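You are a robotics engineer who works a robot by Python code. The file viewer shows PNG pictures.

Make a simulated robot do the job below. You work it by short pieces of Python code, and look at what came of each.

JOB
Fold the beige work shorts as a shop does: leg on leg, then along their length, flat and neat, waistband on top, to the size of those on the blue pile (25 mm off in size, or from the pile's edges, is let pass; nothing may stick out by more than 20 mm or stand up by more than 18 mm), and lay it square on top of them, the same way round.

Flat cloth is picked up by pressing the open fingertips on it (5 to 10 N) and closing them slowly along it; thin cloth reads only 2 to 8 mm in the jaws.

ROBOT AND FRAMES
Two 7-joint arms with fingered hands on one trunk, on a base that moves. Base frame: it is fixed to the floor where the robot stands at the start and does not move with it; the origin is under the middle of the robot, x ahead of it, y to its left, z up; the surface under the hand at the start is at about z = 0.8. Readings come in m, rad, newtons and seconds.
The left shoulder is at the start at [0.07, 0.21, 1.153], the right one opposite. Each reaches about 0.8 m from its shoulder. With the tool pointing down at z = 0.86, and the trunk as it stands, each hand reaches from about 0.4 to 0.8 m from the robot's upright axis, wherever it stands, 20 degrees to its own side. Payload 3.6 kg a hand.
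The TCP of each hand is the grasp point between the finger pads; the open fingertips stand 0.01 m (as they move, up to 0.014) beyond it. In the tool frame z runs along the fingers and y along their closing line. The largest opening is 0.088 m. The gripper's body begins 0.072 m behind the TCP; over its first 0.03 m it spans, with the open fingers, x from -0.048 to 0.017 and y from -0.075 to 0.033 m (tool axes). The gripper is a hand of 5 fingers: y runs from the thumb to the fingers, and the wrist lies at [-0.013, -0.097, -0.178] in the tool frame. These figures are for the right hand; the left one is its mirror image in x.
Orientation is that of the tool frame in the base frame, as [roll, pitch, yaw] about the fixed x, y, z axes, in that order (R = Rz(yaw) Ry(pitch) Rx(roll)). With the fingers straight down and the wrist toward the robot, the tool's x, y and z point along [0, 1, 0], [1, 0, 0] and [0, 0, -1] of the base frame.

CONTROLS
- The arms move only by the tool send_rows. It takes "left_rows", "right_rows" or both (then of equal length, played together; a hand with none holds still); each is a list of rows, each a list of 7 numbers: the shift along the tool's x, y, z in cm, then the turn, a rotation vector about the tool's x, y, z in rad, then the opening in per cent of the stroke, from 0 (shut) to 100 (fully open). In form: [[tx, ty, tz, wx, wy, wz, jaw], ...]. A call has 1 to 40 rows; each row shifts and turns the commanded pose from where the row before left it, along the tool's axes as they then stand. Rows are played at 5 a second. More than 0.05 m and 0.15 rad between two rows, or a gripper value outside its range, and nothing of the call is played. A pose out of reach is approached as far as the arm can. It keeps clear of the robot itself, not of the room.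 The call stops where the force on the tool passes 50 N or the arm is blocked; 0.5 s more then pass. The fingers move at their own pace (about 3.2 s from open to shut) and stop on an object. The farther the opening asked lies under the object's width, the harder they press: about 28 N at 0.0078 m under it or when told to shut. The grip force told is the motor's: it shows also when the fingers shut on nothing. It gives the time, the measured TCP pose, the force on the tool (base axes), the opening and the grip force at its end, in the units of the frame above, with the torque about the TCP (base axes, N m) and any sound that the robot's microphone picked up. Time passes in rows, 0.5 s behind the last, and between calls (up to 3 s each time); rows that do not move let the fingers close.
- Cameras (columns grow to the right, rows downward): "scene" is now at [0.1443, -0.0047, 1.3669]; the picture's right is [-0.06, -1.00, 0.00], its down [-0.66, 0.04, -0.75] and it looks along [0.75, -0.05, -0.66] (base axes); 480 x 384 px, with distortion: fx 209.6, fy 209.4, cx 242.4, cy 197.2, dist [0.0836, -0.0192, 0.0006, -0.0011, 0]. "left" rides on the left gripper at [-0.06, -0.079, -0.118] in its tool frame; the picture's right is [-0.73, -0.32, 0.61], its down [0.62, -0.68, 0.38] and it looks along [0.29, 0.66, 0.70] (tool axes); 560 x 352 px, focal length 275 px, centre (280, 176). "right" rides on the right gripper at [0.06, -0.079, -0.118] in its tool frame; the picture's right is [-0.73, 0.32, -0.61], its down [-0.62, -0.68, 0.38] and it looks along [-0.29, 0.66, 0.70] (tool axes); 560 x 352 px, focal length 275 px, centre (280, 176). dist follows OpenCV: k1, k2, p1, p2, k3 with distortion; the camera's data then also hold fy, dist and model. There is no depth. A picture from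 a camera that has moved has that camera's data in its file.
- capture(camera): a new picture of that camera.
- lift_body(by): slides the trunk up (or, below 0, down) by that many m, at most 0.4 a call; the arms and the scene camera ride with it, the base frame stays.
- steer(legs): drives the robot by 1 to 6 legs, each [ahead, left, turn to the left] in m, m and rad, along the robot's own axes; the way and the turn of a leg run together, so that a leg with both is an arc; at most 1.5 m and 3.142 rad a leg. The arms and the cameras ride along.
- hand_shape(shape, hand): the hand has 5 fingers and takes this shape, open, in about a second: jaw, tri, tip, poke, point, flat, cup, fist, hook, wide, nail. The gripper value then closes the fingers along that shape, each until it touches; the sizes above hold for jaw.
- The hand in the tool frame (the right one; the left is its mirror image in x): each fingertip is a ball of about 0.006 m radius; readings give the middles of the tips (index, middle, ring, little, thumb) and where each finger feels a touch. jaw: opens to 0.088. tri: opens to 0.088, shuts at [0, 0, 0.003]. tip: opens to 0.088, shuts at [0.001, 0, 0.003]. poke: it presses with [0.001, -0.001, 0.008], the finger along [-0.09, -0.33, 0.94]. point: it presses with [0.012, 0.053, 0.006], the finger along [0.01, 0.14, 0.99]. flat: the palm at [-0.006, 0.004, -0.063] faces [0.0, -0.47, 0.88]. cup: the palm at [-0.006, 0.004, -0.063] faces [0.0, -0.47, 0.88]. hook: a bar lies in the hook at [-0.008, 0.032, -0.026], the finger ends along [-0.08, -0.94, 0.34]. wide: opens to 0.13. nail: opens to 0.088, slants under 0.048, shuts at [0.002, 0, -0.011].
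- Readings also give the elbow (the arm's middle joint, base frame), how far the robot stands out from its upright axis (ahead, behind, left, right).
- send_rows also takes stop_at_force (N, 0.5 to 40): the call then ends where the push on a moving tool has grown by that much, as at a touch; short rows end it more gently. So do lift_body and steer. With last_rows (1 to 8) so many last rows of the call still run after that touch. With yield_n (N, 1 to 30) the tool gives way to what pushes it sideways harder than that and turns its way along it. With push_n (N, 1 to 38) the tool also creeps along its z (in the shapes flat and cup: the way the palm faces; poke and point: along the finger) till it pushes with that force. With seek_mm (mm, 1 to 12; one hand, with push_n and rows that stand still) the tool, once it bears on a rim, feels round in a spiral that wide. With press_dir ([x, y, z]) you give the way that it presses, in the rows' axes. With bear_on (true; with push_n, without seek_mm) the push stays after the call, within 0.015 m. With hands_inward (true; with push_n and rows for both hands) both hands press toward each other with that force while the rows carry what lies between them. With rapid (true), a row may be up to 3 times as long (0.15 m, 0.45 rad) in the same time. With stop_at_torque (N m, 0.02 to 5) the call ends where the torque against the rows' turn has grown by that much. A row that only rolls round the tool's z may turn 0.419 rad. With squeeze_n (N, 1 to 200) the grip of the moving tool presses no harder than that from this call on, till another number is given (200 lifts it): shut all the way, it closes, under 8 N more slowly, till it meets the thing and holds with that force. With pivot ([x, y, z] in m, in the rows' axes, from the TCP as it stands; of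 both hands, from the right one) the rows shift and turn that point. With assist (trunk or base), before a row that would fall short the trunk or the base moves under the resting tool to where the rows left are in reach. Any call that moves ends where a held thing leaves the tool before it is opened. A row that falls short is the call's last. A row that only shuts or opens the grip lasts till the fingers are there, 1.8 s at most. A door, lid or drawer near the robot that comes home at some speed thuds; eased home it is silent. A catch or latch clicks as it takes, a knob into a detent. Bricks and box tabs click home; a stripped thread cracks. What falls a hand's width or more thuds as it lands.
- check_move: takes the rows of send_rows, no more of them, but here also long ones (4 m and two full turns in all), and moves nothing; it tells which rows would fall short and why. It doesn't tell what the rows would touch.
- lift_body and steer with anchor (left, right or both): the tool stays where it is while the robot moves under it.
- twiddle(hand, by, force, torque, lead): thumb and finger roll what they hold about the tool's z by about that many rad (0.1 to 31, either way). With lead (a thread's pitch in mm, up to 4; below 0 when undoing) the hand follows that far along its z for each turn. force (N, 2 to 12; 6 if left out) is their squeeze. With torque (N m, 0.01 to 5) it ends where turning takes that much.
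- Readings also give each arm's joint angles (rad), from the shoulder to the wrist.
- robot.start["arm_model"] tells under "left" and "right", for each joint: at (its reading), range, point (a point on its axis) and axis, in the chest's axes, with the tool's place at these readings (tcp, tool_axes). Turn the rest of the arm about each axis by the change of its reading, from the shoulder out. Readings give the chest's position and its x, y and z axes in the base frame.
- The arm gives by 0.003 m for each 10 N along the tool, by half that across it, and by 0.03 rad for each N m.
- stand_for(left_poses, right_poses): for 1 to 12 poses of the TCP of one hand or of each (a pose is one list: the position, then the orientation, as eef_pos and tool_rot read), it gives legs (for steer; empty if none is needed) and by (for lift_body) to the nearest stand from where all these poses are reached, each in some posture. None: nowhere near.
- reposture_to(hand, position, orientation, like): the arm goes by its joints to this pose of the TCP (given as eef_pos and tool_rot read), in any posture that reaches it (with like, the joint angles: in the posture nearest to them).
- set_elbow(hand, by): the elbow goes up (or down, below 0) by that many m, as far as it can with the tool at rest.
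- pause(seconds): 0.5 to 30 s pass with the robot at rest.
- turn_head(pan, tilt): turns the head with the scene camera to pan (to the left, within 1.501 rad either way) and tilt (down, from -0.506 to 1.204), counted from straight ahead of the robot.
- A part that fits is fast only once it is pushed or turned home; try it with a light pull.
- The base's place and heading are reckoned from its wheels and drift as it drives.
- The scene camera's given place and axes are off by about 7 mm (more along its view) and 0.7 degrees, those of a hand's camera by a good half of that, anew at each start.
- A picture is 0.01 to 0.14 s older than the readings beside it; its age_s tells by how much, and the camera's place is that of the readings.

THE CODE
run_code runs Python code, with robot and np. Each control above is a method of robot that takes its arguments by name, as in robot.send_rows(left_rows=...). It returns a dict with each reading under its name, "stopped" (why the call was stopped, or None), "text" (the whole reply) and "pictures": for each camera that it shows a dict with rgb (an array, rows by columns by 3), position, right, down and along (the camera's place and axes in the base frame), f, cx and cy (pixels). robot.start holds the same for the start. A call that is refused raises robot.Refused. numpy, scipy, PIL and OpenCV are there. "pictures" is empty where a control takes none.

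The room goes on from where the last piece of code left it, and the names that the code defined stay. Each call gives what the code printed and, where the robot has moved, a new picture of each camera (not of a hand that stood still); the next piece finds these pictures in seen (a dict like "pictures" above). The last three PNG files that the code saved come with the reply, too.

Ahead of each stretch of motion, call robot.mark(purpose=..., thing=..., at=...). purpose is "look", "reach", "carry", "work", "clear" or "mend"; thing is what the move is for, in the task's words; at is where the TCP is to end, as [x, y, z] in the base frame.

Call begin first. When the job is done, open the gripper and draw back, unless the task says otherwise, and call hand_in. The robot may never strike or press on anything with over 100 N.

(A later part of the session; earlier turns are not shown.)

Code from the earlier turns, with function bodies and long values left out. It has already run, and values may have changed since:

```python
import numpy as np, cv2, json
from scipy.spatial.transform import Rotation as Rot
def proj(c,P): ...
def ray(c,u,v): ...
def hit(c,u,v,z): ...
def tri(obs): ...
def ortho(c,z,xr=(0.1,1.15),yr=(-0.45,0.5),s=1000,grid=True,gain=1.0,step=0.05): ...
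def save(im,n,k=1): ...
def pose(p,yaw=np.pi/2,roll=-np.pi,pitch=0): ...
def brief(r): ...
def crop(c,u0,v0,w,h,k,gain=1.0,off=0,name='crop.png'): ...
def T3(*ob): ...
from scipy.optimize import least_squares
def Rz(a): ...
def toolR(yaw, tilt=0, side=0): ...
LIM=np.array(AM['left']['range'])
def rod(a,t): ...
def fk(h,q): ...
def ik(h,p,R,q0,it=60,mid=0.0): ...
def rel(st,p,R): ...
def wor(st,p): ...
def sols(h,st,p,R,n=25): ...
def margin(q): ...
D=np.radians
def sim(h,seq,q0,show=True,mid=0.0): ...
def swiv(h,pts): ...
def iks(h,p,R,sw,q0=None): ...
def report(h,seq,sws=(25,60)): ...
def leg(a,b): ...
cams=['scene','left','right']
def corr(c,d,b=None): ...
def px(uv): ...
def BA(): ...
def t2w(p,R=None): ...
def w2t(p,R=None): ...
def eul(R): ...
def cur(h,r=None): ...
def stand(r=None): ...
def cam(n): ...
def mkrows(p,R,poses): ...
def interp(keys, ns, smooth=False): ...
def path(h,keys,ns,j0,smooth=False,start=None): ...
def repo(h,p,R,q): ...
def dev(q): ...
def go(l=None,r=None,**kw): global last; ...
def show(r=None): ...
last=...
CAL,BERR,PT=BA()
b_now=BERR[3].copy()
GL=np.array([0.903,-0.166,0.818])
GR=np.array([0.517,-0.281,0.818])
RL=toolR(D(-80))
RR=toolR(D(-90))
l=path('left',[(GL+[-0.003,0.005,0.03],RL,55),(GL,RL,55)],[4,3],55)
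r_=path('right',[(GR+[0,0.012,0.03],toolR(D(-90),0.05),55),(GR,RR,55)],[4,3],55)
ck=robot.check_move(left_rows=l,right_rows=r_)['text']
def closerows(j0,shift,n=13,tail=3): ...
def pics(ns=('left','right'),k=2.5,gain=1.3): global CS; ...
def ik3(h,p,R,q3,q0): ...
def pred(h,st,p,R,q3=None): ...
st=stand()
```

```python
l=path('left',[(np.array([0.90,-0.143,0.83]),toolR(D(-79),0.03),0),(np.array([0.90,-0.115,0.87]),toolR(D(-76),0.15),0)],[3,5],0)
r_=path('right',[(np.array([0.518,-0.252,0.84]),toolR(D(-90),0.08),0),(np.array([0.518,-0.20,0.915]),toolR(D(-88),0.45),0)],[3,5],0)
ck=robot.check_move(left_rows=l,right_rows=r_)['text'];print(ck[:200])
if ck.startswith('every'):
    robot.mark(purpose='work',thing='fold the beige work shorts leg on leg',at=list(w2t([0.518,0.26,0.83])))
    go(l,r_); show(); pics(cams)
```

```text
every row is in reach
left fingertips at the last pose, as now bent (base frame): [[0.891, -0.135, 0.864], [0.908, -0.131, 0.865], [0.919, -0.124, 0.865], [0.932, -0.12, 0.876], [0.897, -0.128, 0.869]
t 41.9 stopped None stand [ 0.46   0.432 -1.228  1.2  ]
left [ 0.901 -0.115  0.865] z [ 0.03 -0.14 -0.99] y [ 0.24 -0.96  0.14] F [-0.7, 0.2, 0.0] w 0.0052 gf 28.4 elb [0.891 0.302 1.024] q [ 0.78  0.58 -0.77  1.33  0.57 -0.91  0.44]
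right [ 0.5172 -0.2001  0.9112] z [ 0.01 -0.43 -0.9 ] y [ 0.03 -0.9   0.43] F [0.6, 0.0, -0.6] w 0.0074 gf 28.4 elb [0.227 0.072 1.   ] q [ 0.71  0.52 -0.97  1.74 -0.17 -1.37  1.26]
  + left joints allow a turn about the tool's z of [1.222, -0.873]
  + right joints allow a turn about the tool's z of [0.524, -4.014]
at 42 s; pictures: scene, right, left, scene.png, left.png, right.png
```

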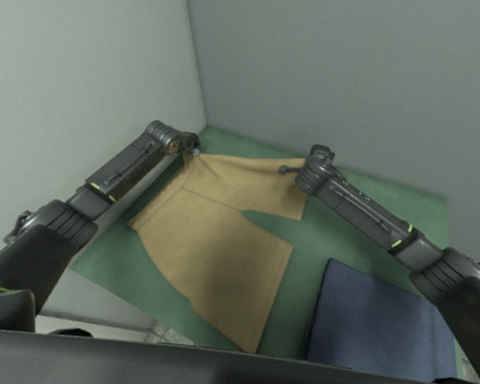

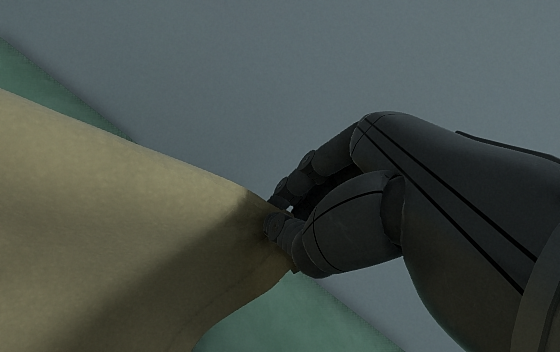

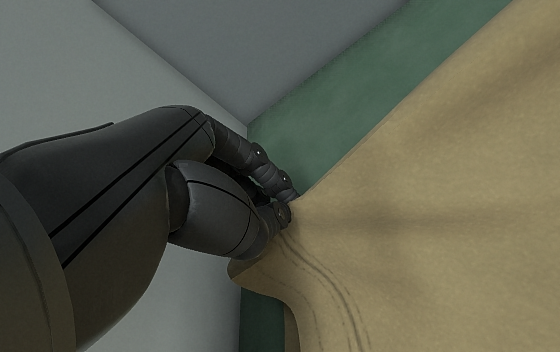

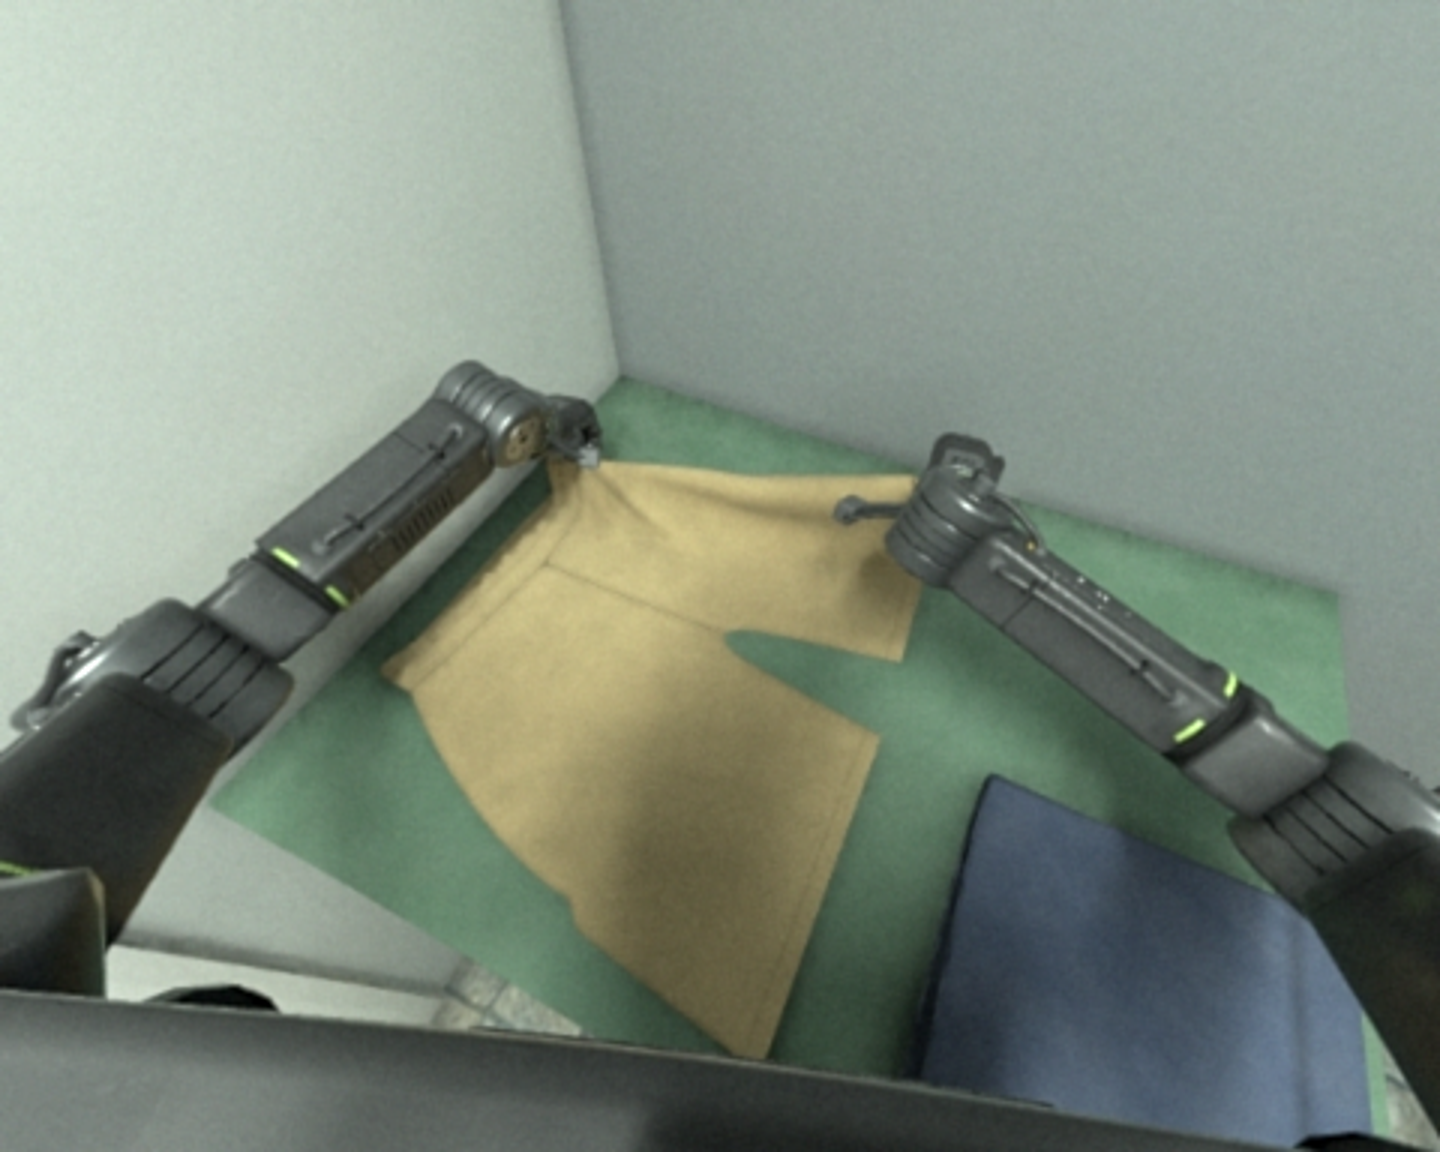

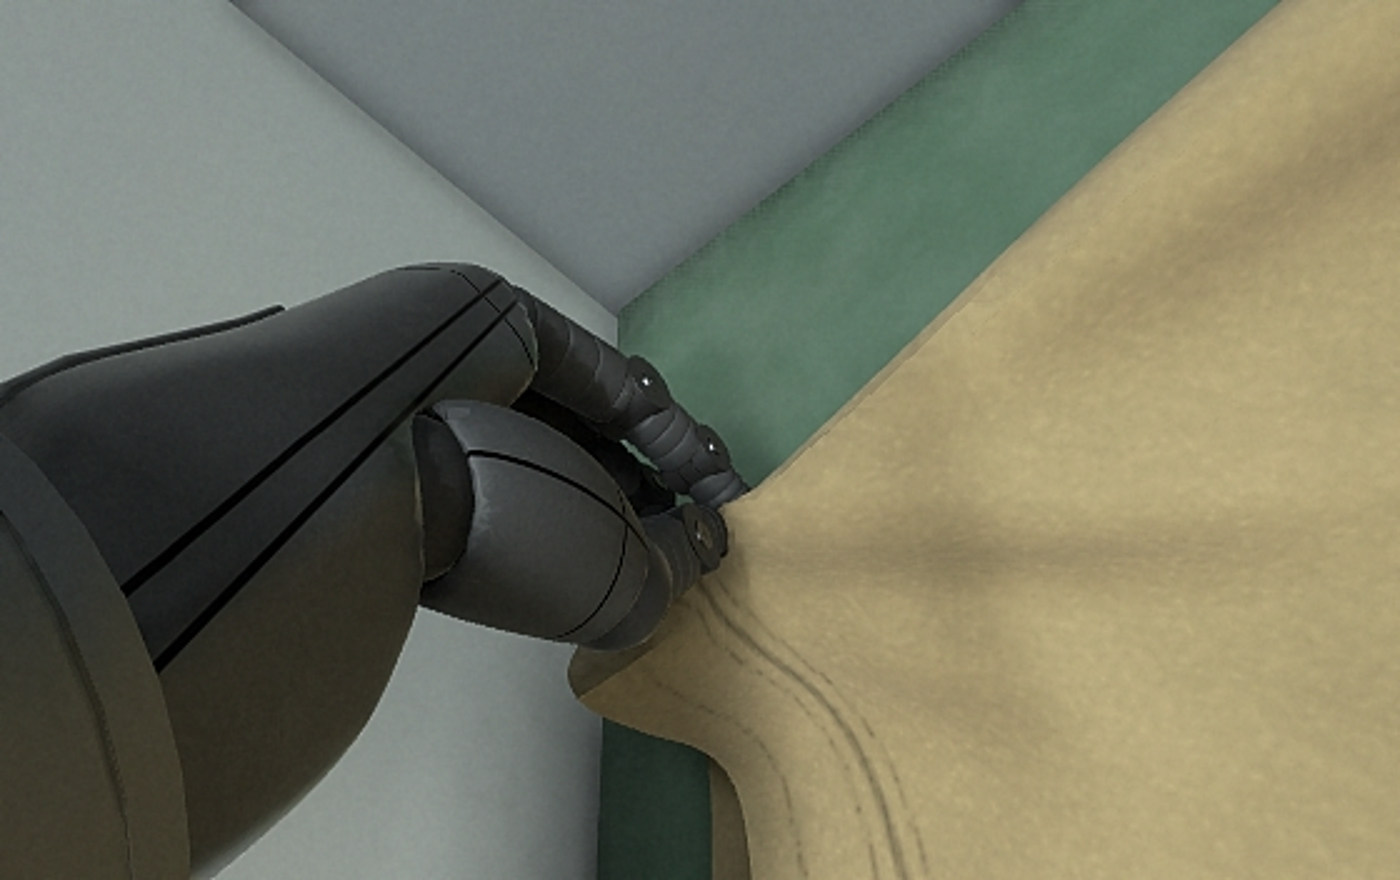

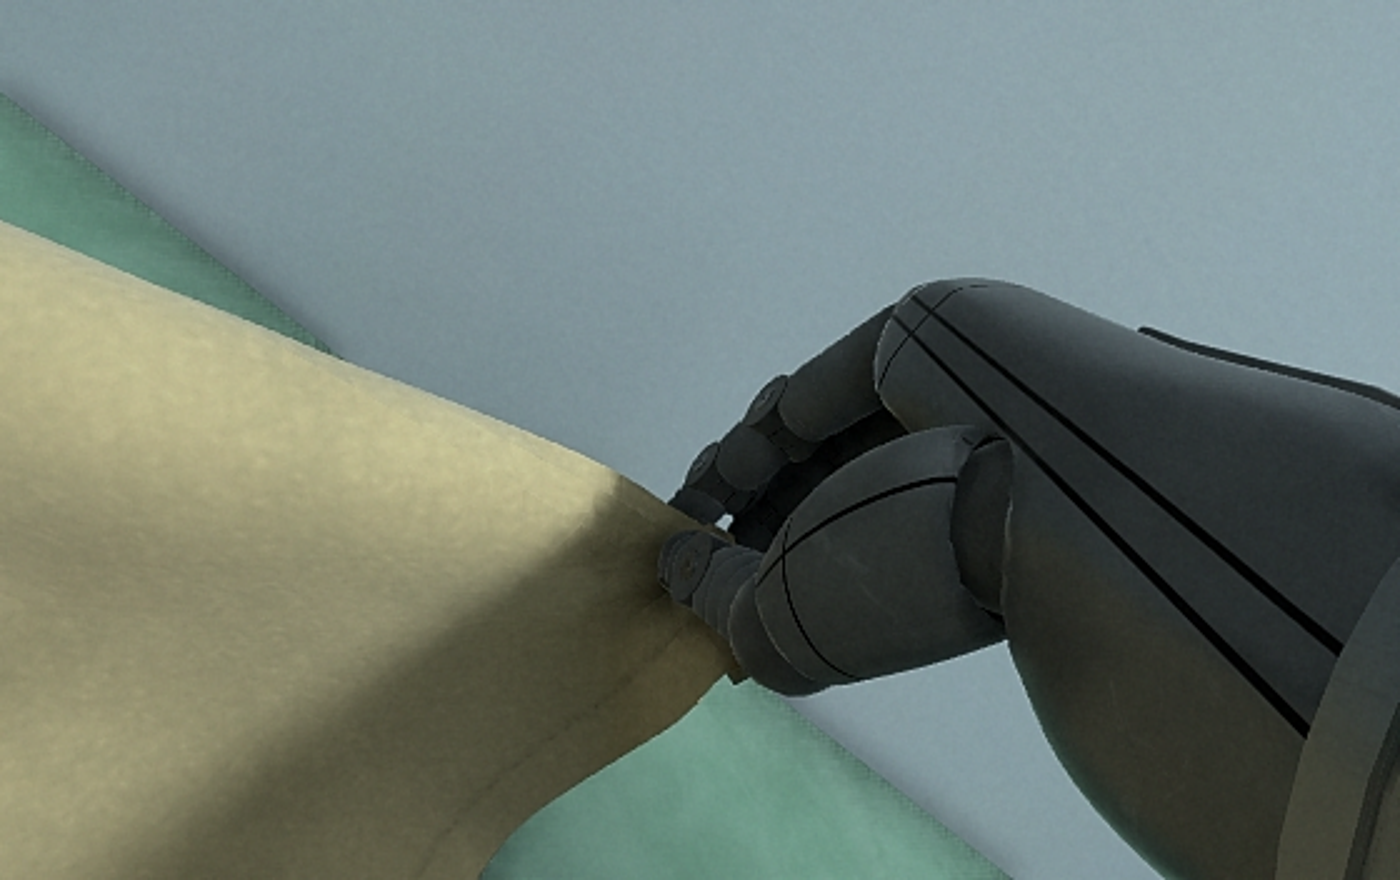

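```python
for B in [(0.43,0.69,D(-75),1.2),(0.46,0.71,D(-80),1.2),(0.43,0.73,D(-80),1.2)]:
    print(B)
    for p,yw,tl in [([0.9,-0.03,0.94],-76,0.7),([0.9,0.08,0.92],-78,0.7),([0.9,0.14,0.835],-80,0.5)]:
        pred('left',B,np.array(p),toolR(D(yw),tl),-0.8);pred('left',B,np.array(p),toolR(D(yw),tl),-0.25)
    for p,yw,tl in [([0.518,-0.06,1.05],-82,1.1),([0.518,0.13,1.0],-80,1.0),([0.518,0.255,0.835],-80,0.6)]:
        pred('right',B,np.array(p),toolR(D(yw),tl),-0.8)
pred('right',stand(),np.array([0.518,-0.06,1.05]),toolR(D(-82),1.1),-0.8)
```

```text
(0.43, 0.69, np.float64(-1.3089969389957472), 1.2)
l [ 0.9  -0.03  0.94] e 0.000 q [ 1.1   0.27 -0.8   0.42  0.48 -0.05  0.35] elb [0.782 0.427 1.084] wr [0.867 0.156 1.014] wr rel [ 0.63  0.28 -0.19]
l [ 0.9  -0.03  0.94] e 0.000 q [ 1.05  0.18 -0.25  0.42  0.92 -0.14 -0.62] elb [0.767 0.424 1.074] wr [0.867 0.156 1.014] wr rel [ 0.63  0.28 -0.19]
l [0.9  0.08 0.92] e 0.000 q [ 0.71  0.71 -0.8   1.29 -0.09 -0.33  1.08] elb [0.874 0.558 1.028] wr [0.873 0.267 0.994] wr rel [ 0.52  0.32 -0.21]
l [0.9  0.08 0.92] e 0.000 q [ 0.52  0.44 -0.25  1.29  0.39 -0.39  0.12] elb [0.812 0.552 0.972] wr [0.873 0.267 0.994] wr rel [ 0.52  0.32 -0.21]
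l [0.9   0.14  0.835] e 0.000 q [ 0.57  0.78 -0.8   1.33  0.19 -0.34  0.84] elb [0.881 0.594 1.016] wr [0.883 0.31  0.945] wr rel [ 0.48  0.34 -0.26]
l [0.9   0.14  0.835] e 0.000 q [ 0.37  0.5  -0.25  1.33  0.54 -0.47  0.02] elb [0.819 0.595 0.958] wr [0.883 0.31  0.945] wr rel [ 0.48  0.34 -0.26]
r [ 0.518 -0.06   1.05 ] e 0.000 q [ 0.83  0.23 -0.8   1.27 -0.92 -0.77  1.47] elb [0.258 0.329 1.01 ] wr [0.477 0.139 1.044] wr rel [ 0.54 -0.1  -0.16]
r [0.518 0.13  1.   ] e 0.000 q [ 0.34  0.26 -0.8   1.96 -0.95 -1.04  1.14] elb [0.216 0.44  0.923] wr [0.47  0.327 1.015] wr rel [ 0.36 -0.05 -0.19]
r [0.518 0.255 0.835] e 0.000 q [-0.08  0.15 -0.8   1.95 -0.99 -1.05  1.1 ] elb [0.218 0.568 0.893] wr [0.474 0.43  0.927] wr rel [ 0.26 -0.02 -0.27]
(0.46, 0.71, np.float64(-1.3962634015954636), 1.2)
l [ 0.9  -0.03  0.94] e 0.000 q [ 1.03  0.38 -0.8   0.61 -0.09 -0.17  0.97] elb [0.816 0.439 1.069] wr [0.867 0.156 1.014] wr rel [ 0.62  0.3  -0.19]
l [ 0.9  -0.03  0.94] e 0.000 q [ 0.95  0.24 -0.25  0.61  0.3  -0.19  0.04] elb [0.789 0.436 1.05 ] wr [0.867 0.156 1.014] wr rel [ 0.62  0.3  -0.19]
l [0.9  0.08 0.92] e 0.000 q [ 0.67  0.78 -0.8   1.36 -0.19 -0.42  1.24] elb [0.903 0.556 1.031] wr [0.873 0.267 0.994] wr rel [ 0.51  0.33 -0.21]
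l [0.9  0.08 0.92] e 0.000 q [ 0.47  0.49 -0.25  1.36  0.19 -0.42  0.37] elb [0.841 0.557 0.97 ] wr [0.873 0.267 0.994] wr rel [ 0.51  0.33 -0.21]
l [0.9   0.14  0.835] e 0.000 q [ 0.53  0.84 -0.8   1.4   0.02 -0.41  1.07] elb [0.911 0.591 1.021] wr [0.883 0.31  0.945] wr rel [ 0.47  0.35 -0.26]
l [0.9   0.14  0.835] e 0.000 q [ 0.31  0.55 -0.25  1.4   0.36 -0.48  0.26] elb [0.85  0.6   0.958] wr [0.883 0.31  0.945] wr rel [ 0.47  0.35 -0.26]
r [ 0.518 -0.06   1.05 ] e 0.000 q [ 0.89  0.15 -0.8   1.11 -0.98 -0.64  1.55] elb [0.283 0.357 1.023] wr [0.477 0.139 1.044] wr rel [ 0.57 -0.08 -0.16]
r [0.518 0.13  1.   ] e 0.000 q [ 0.39  0.26 -0.8   1.9  -0.88 -0.95  1.15] elb [0.228 0.466 0.929] wr [0.47  0.327 1.015] wr rel [ 0.38 -0.06 -0.19]
r [0.518 0.255 0.835] e 0.000 q [-0.03  0.19 -0.8   1.93 -0.89 -0.98  1.06] elb [0.23  0.588 0.895] wr [0.474 0.43  0.927] wr rel [ 0.28 -0.03 -0.27]
(0.43, 0.73, np.float64(-1.3962634015954636), 1.2)
l [ 0.9  -0.03  0.94] e 0.015 q [ 1.19  0.26 -0.83  0.19 -0.22  0.05  1.09] elb [0.757 0.428 1.107] wr [0.86  0.169 1.018] wr rel [ 0.63  0.33 -0.18]
l [ 0.9  -0.03  0.94] e 0.015 q [ 1.16  0.22 -0.25  0.19 -1.35  0.09  1.65] elb [0.757 0.428 1.107] wr [0.86  0.169 1.018] wr rel [ 0.63  0.33 -0.18]
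l [0.9  0.08 0.92] e 0.000 q [ 0.75  0.73 -0.8   1.17 -0.11 -0.29  1.14] elb [0.866 0.556 1.038] wr [0.873 0.267 0.994] wr rel [ 0.53  0.36 -0.21]
l [0.9  0.08 0.92] e 0.000 q [ 0.58  0.49 -0.25  1.17  0.38 -0.34  0.16] elb [0.813 0.553 0.986] wr [0.873 0.267 0.994] wr rel [ 0.53  0.36 -0.21]
l [0.9   0.14  0.835] e 0.000 q [ 0.6   0.8  -0.8   1.22  0.2  -0.3   0.87] elb [0.876 0.591 1.024] wr [0.883 0.31  0.945] wr rel [ 0.49  0.37 -0.26]
l [0.9   0.14  0.835] e 0.000 q [ 0.42  0.55 -0.25  1.22  0.55 -0.42  0.05] elb [0.823 0.595 0.97 ] wr [0.883 0.31  0.945] wr rel [ 0.49  0.37 -0.26]
r [ 0.518 -0.06   1.05 ] e 0.000 q [ 0.98  0.02 -0.8   0.86 -1.13 -0.6   1.7 ] elb [0.295 0.367 1.047] wr [0.477 0.139 1.044] wr rel [ 0.59 -0.06 -0.16]
r [0.518 0.13  1.   ] e 0.000 q [ 0.45  0.17 -0.8   1.76 -0.91 -0.91  1.16] elb [0.231 0.474 0.933] wr [0.47  0.327 1.015] wr rel [ 0.4  -0.03 -0.19]
r [0.518 0.255 0.835] e 0.000 q [ 0.05  0.1  -0.8   1.82 -0.89 -0.97  1.05] elb [0.232 0.591 0.894] wr [0.474 0.43  0.927] wr rel [ 0.3  -0.01 -0.27]
r [ 0.518 -0.06   1.05 ] e 0.000 q [ 0.18  0.37 -0.8   2.31 -1.1  -1.21  1.05] elb [0.221 0.199 0.916] wr [0.477 0.139 1.044] wr rel [ 0.28 -0.08 -0.16]
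at 42 s; pictures: none, as the robot has not moved
```

```python
last=robot.set_elbow(hand='left',by=-0.06); show()
if t2w(last['left_elbow'])[0]<0.85:
    l=path('left',[(np.array([0.899,-0.085,0.903]),toolR(D(-76),0.4),0)],[4],0)
    r_=path('right',[(np.array([0.518,-0.155,0.975]),toolR(D(-85),0.75),0)],[4],0)
    ck=robot.check_move(left_rows=l,right_rows=r_)['text'];print(ck[:200])
    if ck.startswith('every'):
        go(l,r_); show()
```

```text
t 43.4 stopped None stand [ 0.46   0.432 -1.228  1.2  ]
left [ 0.9011 -0.115   0.8648] z [ 0.03 -0.14 -0.99] y [ 0.24 -0.96  0.14] F [-0.1, 0.3, 0.0] w 0.0052 gf 28.7 elb [0.812 0.286 0.968] q [ 0.59  0.25 -0.19  1.32  0.32 -1.08  0.02]
right [ 0.5171 -0.2002  0.9111] z [ 0.01 -0.43 -0.9 ] y [ 0.03 -0.9   0.43] F [0.6, 0.5, -0.4] w 0.0074 gf 27.8 elb [0.227 0.072 0.999] q [ 0.71  0.52 -0.97  1.74 -0.17 -1.37  1.26]
every row is in reach
left fingertips at the last pose, as now bent (base frame): [[0.889, -0.105, 0.905], [0.905, -0.101, 0.905], [0.918, -0.092, 0.906], [0.929, -0.086, 0.915], [0.894, -0.097, 0.908
t 44.9 stopped None stand [ 0.46   0.433 -1.228  1.199]
left [ 0.8986 -0.0855  0.9033] z [ 0.1  -0.38 -0.92] y [ 0.22 -0.89  0.39] F [0.5, 0.2, 1.2] w 0.0052 gf 28.0 elb [0.808 0.344 0.936] q [ 0.38  0.3  -0.12  1.66  0.3  -0.94  0.06]
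right [ 0.5183 -0.1559  0.9751] z [ 0.06 -0.68 -0.73] y [ 0.07 -0.73  0.68] F [0.9, 1.3, 0.0] w 0.007 gf 27.5 elb [0.215 0.111 0.965] q [ 0.51  0.51 -0.86  2.02 -0.55 -1.36  1.18]
  + left joints allow a turn about the tool's z of [2.269, -0.873]
  + right joints allow a turn about the tool's z of [0.698, -4.712]
at 45 s; pictures: scene, right, left
```

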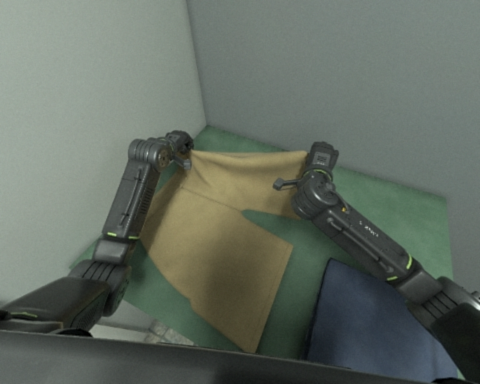

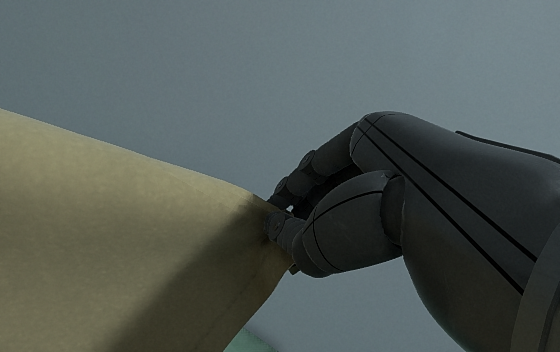

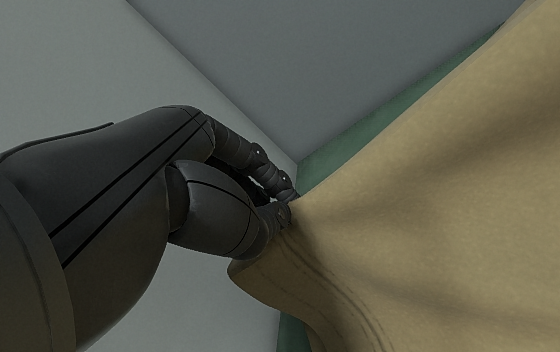

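```python
l=path('left',[(np.array([0.899,-0.05,0.928]),toolR(D(-76),0.55),0),(np.array([0.899,-0.012,0.942]),toolR(D(-76),0.7),0)],[2,3],0)
r_=path('right',[(np.array([0.518,-0.125,1.01]),toolR(D(-84),0.88),0),(np.array([0.518,-0.085,1.04]),toolR(D(-83),1.0),0)],[2,3],0)
ck=robot.check_move(left_rows=l,right_rows=r_)['text'];print(ck[:200])
def drive(B,**kw):
    global last
    b=last['robot x, y, heading']; bw=t2w([b[0],b[1],0])
    lg=leg(np.array([bw[0],bw[1],b[2]+b_now[2]]),np.array(B[:3])); print(lg)
    last=robot.steer(legs=[lg],**kw); return last
if ck.startswith('every'):
    go(l,r_); show()
    if not last['stopped']:
        drive((0.428,0.69,D(-75)),anchor='both'); show(); pics(cams)
```

```text
every row is in reach
left fingertips at the last pose, as now bent (base frame): [[0.889, -0.031, 0.947], [0.906, -0.026, 0.947], [0.918, -0.017, 0.946], [0.928, -0.009, 0.954], [0.894, -0.021, 0.948
t 46.8 stopped None stand [ 0.46   0.434 -1.228  1.2  ]
left [ 0.8996 -0.011   0.9421] z [ 0.16 -0.62 -0.77] y [ 0.19 -0.74  0.64] F [0.8, 0.9, 2.0] w 0.005 gf 28.1 elb [0.797 0.443 0.915] q [ 0.03  0.37  0.03  2.01  0.34 -0.67  0.06]
right [ 0.5184 -0.0845  1.0401] z [ 0.1  -0.83 -0.54] y [ 0.06 -0.54  0.84] F [1.5, 1.5, -0.7] w 0.007 gf 28.3 elb [0.237 0.192 0.915] q [ 0.21  0.33 -0.72  2.27 -0.95 -1.23  0.96]
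  + left joints allow a turn about the tool's z of [4.887, -0.524]
  + right joints allow a turn about the tool's z of [0.698, -4.712]
[-0.2510042854211124, 0.04636826938286942, -0.08098167134499112]
t 52.8 stopped None stand [ 0.429  0.683 -1.303  1.199]
left [ 0.9005 -0.0134  0.9414] z [ 0.16 -0.62 -0.77] y [ 0.18 -0.74  0.64] F [0.0, 0.9, 1.4] w 0.005 gf 28.3 elb [0.778 0.456 1.026] q [ 0.86  0.24 -0.24  0.8   0.44 -0.29 -0.1 ]
right [ 0.5192 -0.0867  1.04  ] z [ 0.1  -0.84 -0.54] y [ 0.07 -0.53  0.84] F [1.4, 1.5, -1.5] w 0.007 gf 28.4 elb [0.287 0.329 1.005] q [ 0.81  0.12 -0.6   1.2  -0.85 -0.68  1.25]
at 53 s; pictures: scene, right, left, scene.png, left.png, right.png
```

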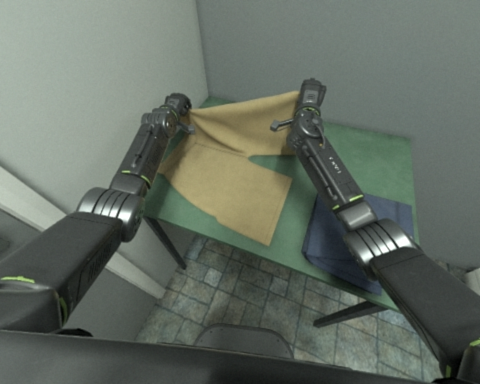

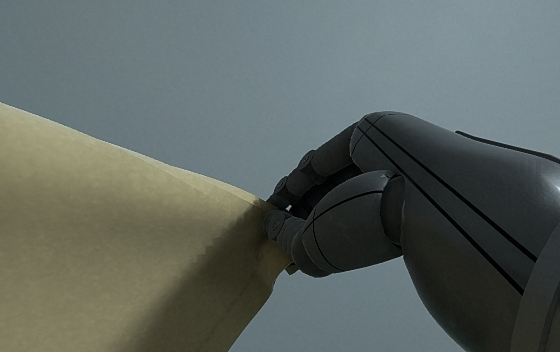

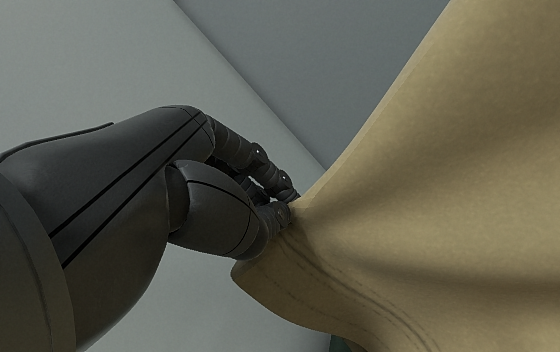

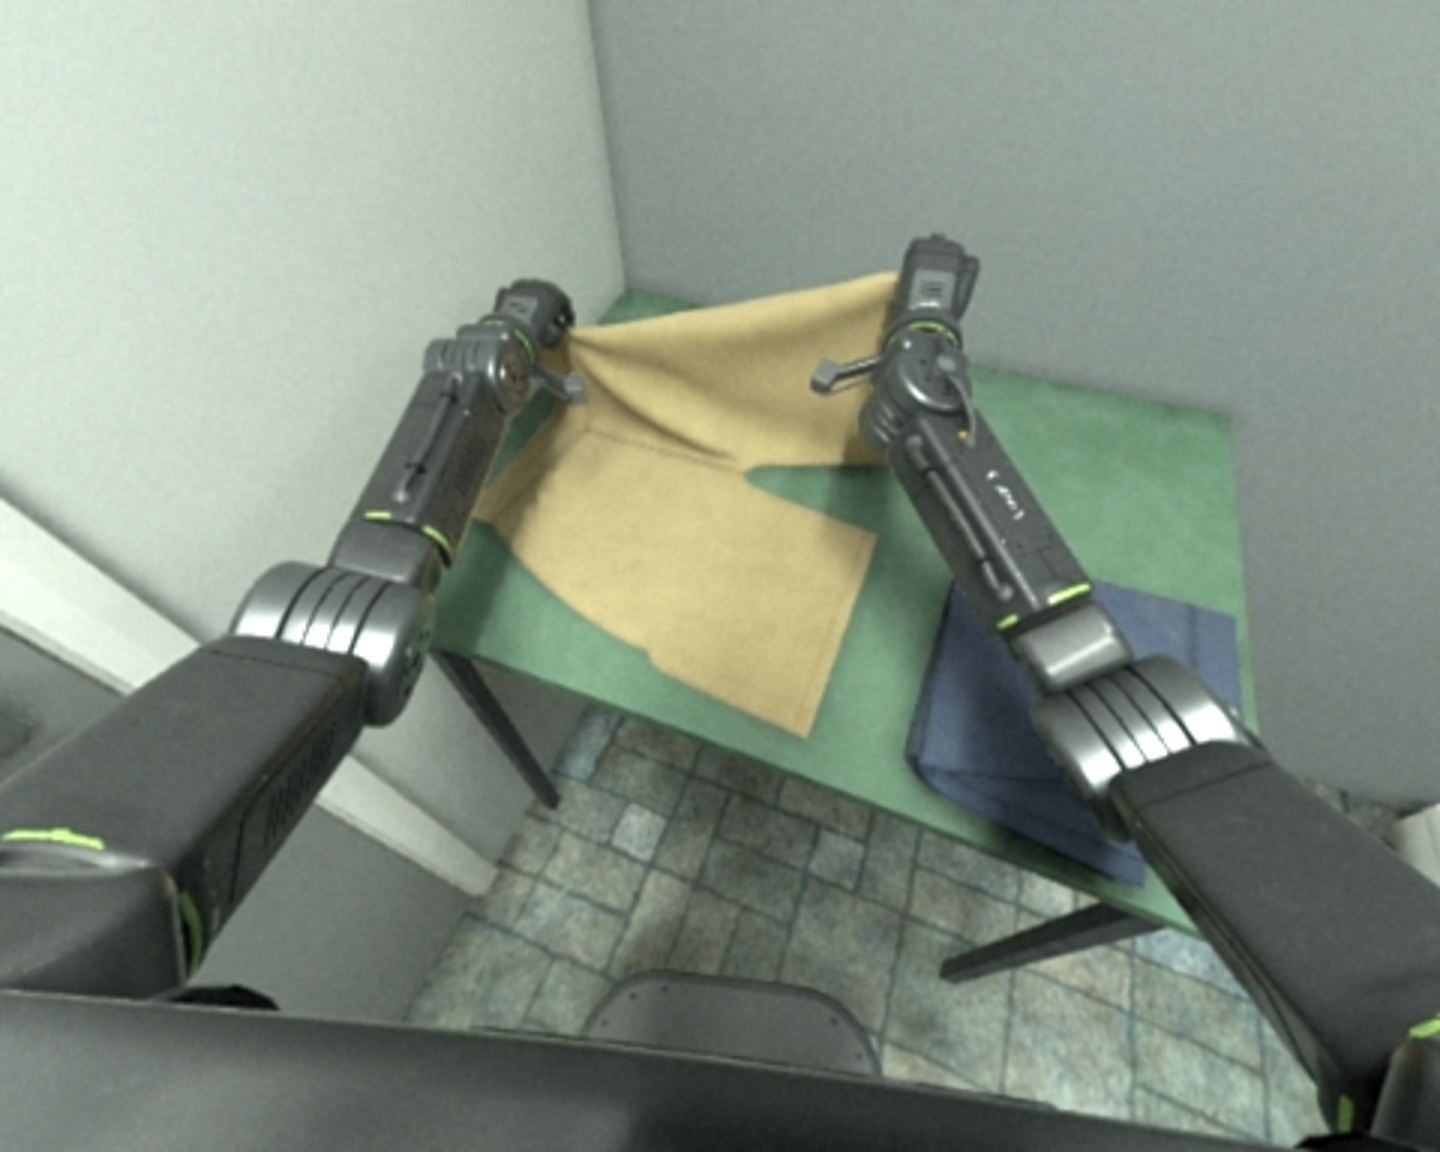

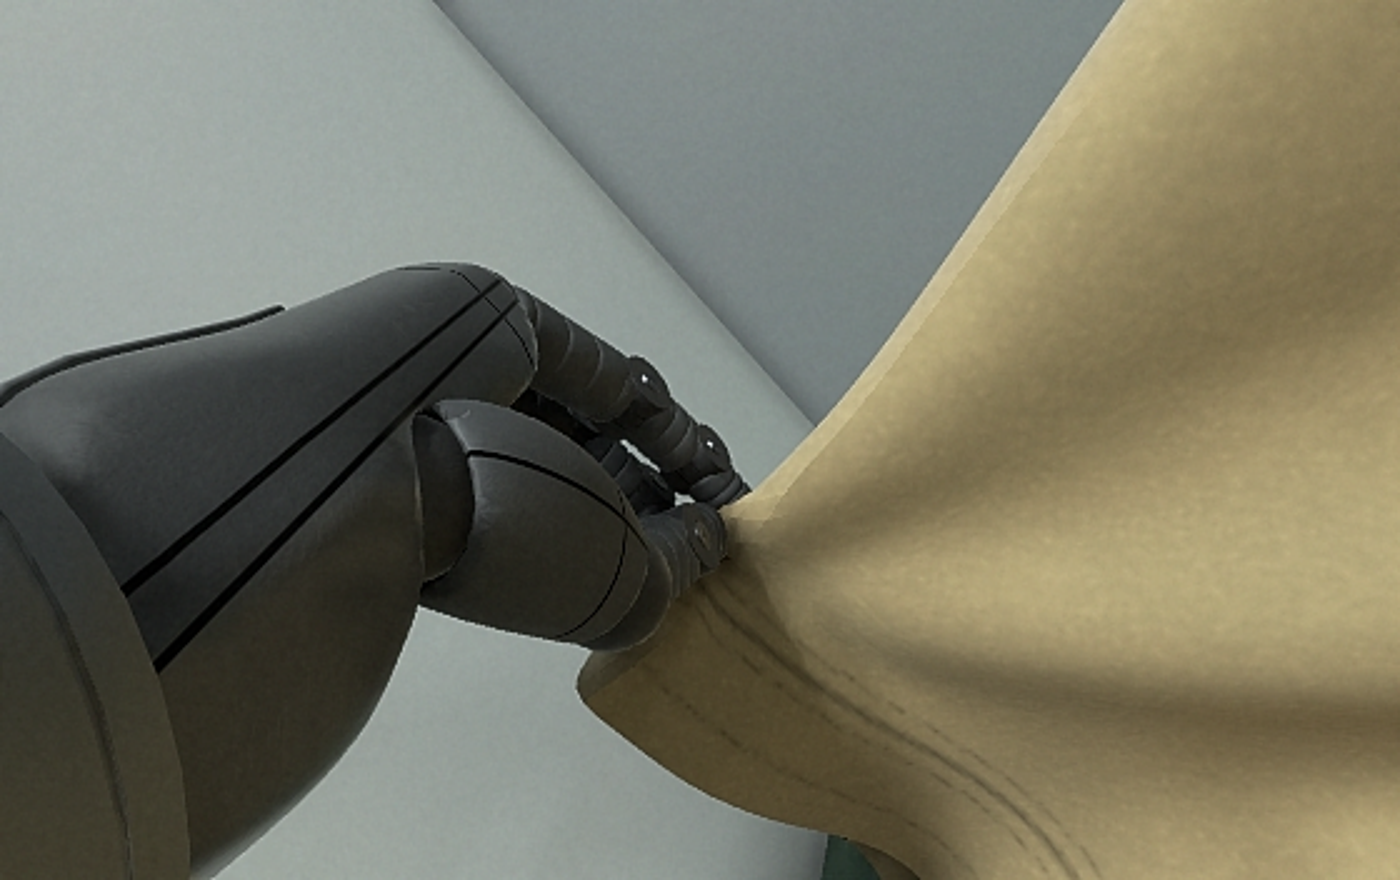

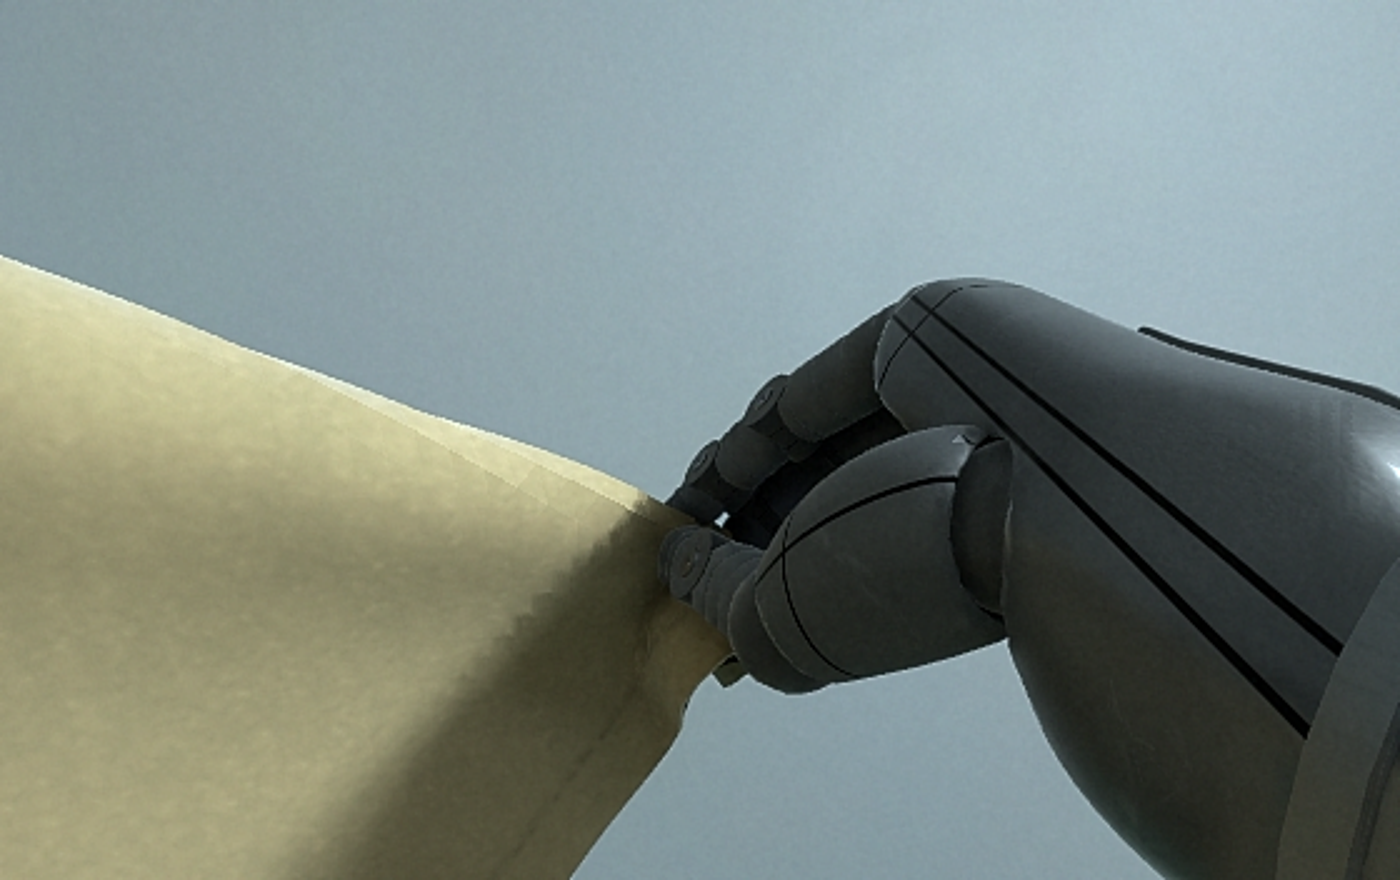

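```python
def reloc(obs,k=3):
    global b_now,CS
    b0=b_now.copy()
    def f(d):
        r=[]
        for n,cn,uv in obs:
            c=corr(CS[cn],np.zeros(6),d); r+=list((proj(c,PT[n])-((np.array(uv)+.5)/k-.5))/0.6)
        return np.r_[r,d[2]/0.01]
    r=least_squares(f,np.zeros(3),x_scale=0.01,loss='soft_l1'); d=r.x
    t=Rz(d[2])[:2,:2]@b0[:2]+d[:2]; b_now=np.array([t[0],t[1],b0[2]+d[2]])
    CS={n:corr(c,np.zeros(6),d) for n,c in CS.items()}
    print('reloc',d,'res',np.round(r.fun[:-1]*0.6,1),'b',b_now)
reloc([('tFR','scene',(627,288)),('tNR','scene',(1232,418)),('pNR','scene',(1235,616)),('pFL','scene',(914,757))])
for n,uv in [('hLi',(876,537)),('hLo',(808,737)),('T',(588,429)),('crotch',(743,471))]: print(n,hit(CS['scene'],*px(uv),PT[n][2]),PT[n])
show()
l=path('left',[(np.array([0.90,0.02,0.942]),toolR(D(-77),0.75),0),(np.array([0.90,0.05,0.935]),toolR(D(-78),0.75),0),(np.array([0.90,0.08,0.915]),toolR(D(-79),0.75),0),(np.array([0.90,0.105,0.888]),toolR(D(-80),0.7),0)],[3,3,3,3],0)
r_=path('right',[(np.array([0.519,-0.005,1.058]),toolR(D(-83),1.05),0),(np.array([0.519,0.07,1.04]),toolR(D(-83),1.05),0),(np.array([0.519,0.135,0.995]),toolR(D(-83),1.0),0),(np.array([0.519,0.19,0.935]),toolR(D(-83),0.9),0)],[3,3,3,3],0)
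ck=robot.check_move(left_rows=l,right_rows=r_)['text'];print(ck[:200])
if ck.startswith('every'):
    go(l,r_); show(); pics(cams)
```

```text
reloc [ 0.0002 -0.0025  0.0102] res [ 0.9 -0.5 -0.2 -0.5 -1.6 -0.   0.5  1.4] b [0.0057 0.0062 0.0092]
hLi [0.4768 0.0388 0.8057] [0.4797 0.0345 0.8057]
hLo [0.4767 0.3143 0.8108] [0.4804 0.3114 0.8108]
T [ 0.8894 -0.0005  0.8078] [ 0.8929 -0.0011  0.8078]
crotch [ 0.6657 -0.0073  0.8054] [ 0.6671 -0.0012  0.8054]
t 52.8 stopped None stand [ 0.422  0.685 -1.293  1.199]
left [ 0.9008 -0.0066  0.9414] z [ 0.16 -0.62 -0.77] y [ 0.19 -0.74  0.64] F [0.0, 0.9, 1.4] w 0.005 gf 28.3 elb [0.774 0.461 1.026] q [ 0.86  0.24 -0.24  0.8   0.44 -0.29 -0.1 ]
right [ 0.5203 -0.0839  1.04  ] z [ 0.11 -0.84 -0.54] y [ 0.07 -0.53  0.84] F [1.4, 1.5, -1.5] w 0.007 gf 28.4 elb [0.284 0.33  1.005] q [ 0.81  0.12 -0.6   1.2  -0.85 -0.68  1.25]
every row is in reach
left fingertips at the last pose, as now bent (base frame): [[0.889, 0.08, 0.894], [0.906, 0.082, 0.894], [0.917, 0.09, 0.893], [0.929, 0.099, 0.9], [0.894, 0.088, 0.895]]
right 
t 56.4 stopped None stand [ 0.422  0.686 -1.293  1.199]
left [0.9    0.1053 0.8885] z [ 0.11 -0.63 -0.77] y [ 0.14 -0.75  0.64] F [0.9, 1.1, 1.7] w 0.005 gf 28.2 elb [0.806 0.579 0.958] q [ 0.43  0.46 -0.22  1.32  0.57 -0.33 -0.06]
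right [0.519  0.1902 0.9349] z [ 0.1  -0.78 -0.62] y [ 0.08 -0.61  0.78] F [0.8, 1.0, 1.1] w 0.0065 gf 27.9 elb [0.214 0.489 0.901] q [ 0.16  0.21 -0.88  1.98 -1.12 -1.15  1.19]
  + left joints allow a turn about the tool's z of [0.175, -0.698]
  + right joints allow a turn about the tool's z of [0.698, -4.538]
at 57 s; pictures: scene, right, left, scene.png, left.png, right.png
```

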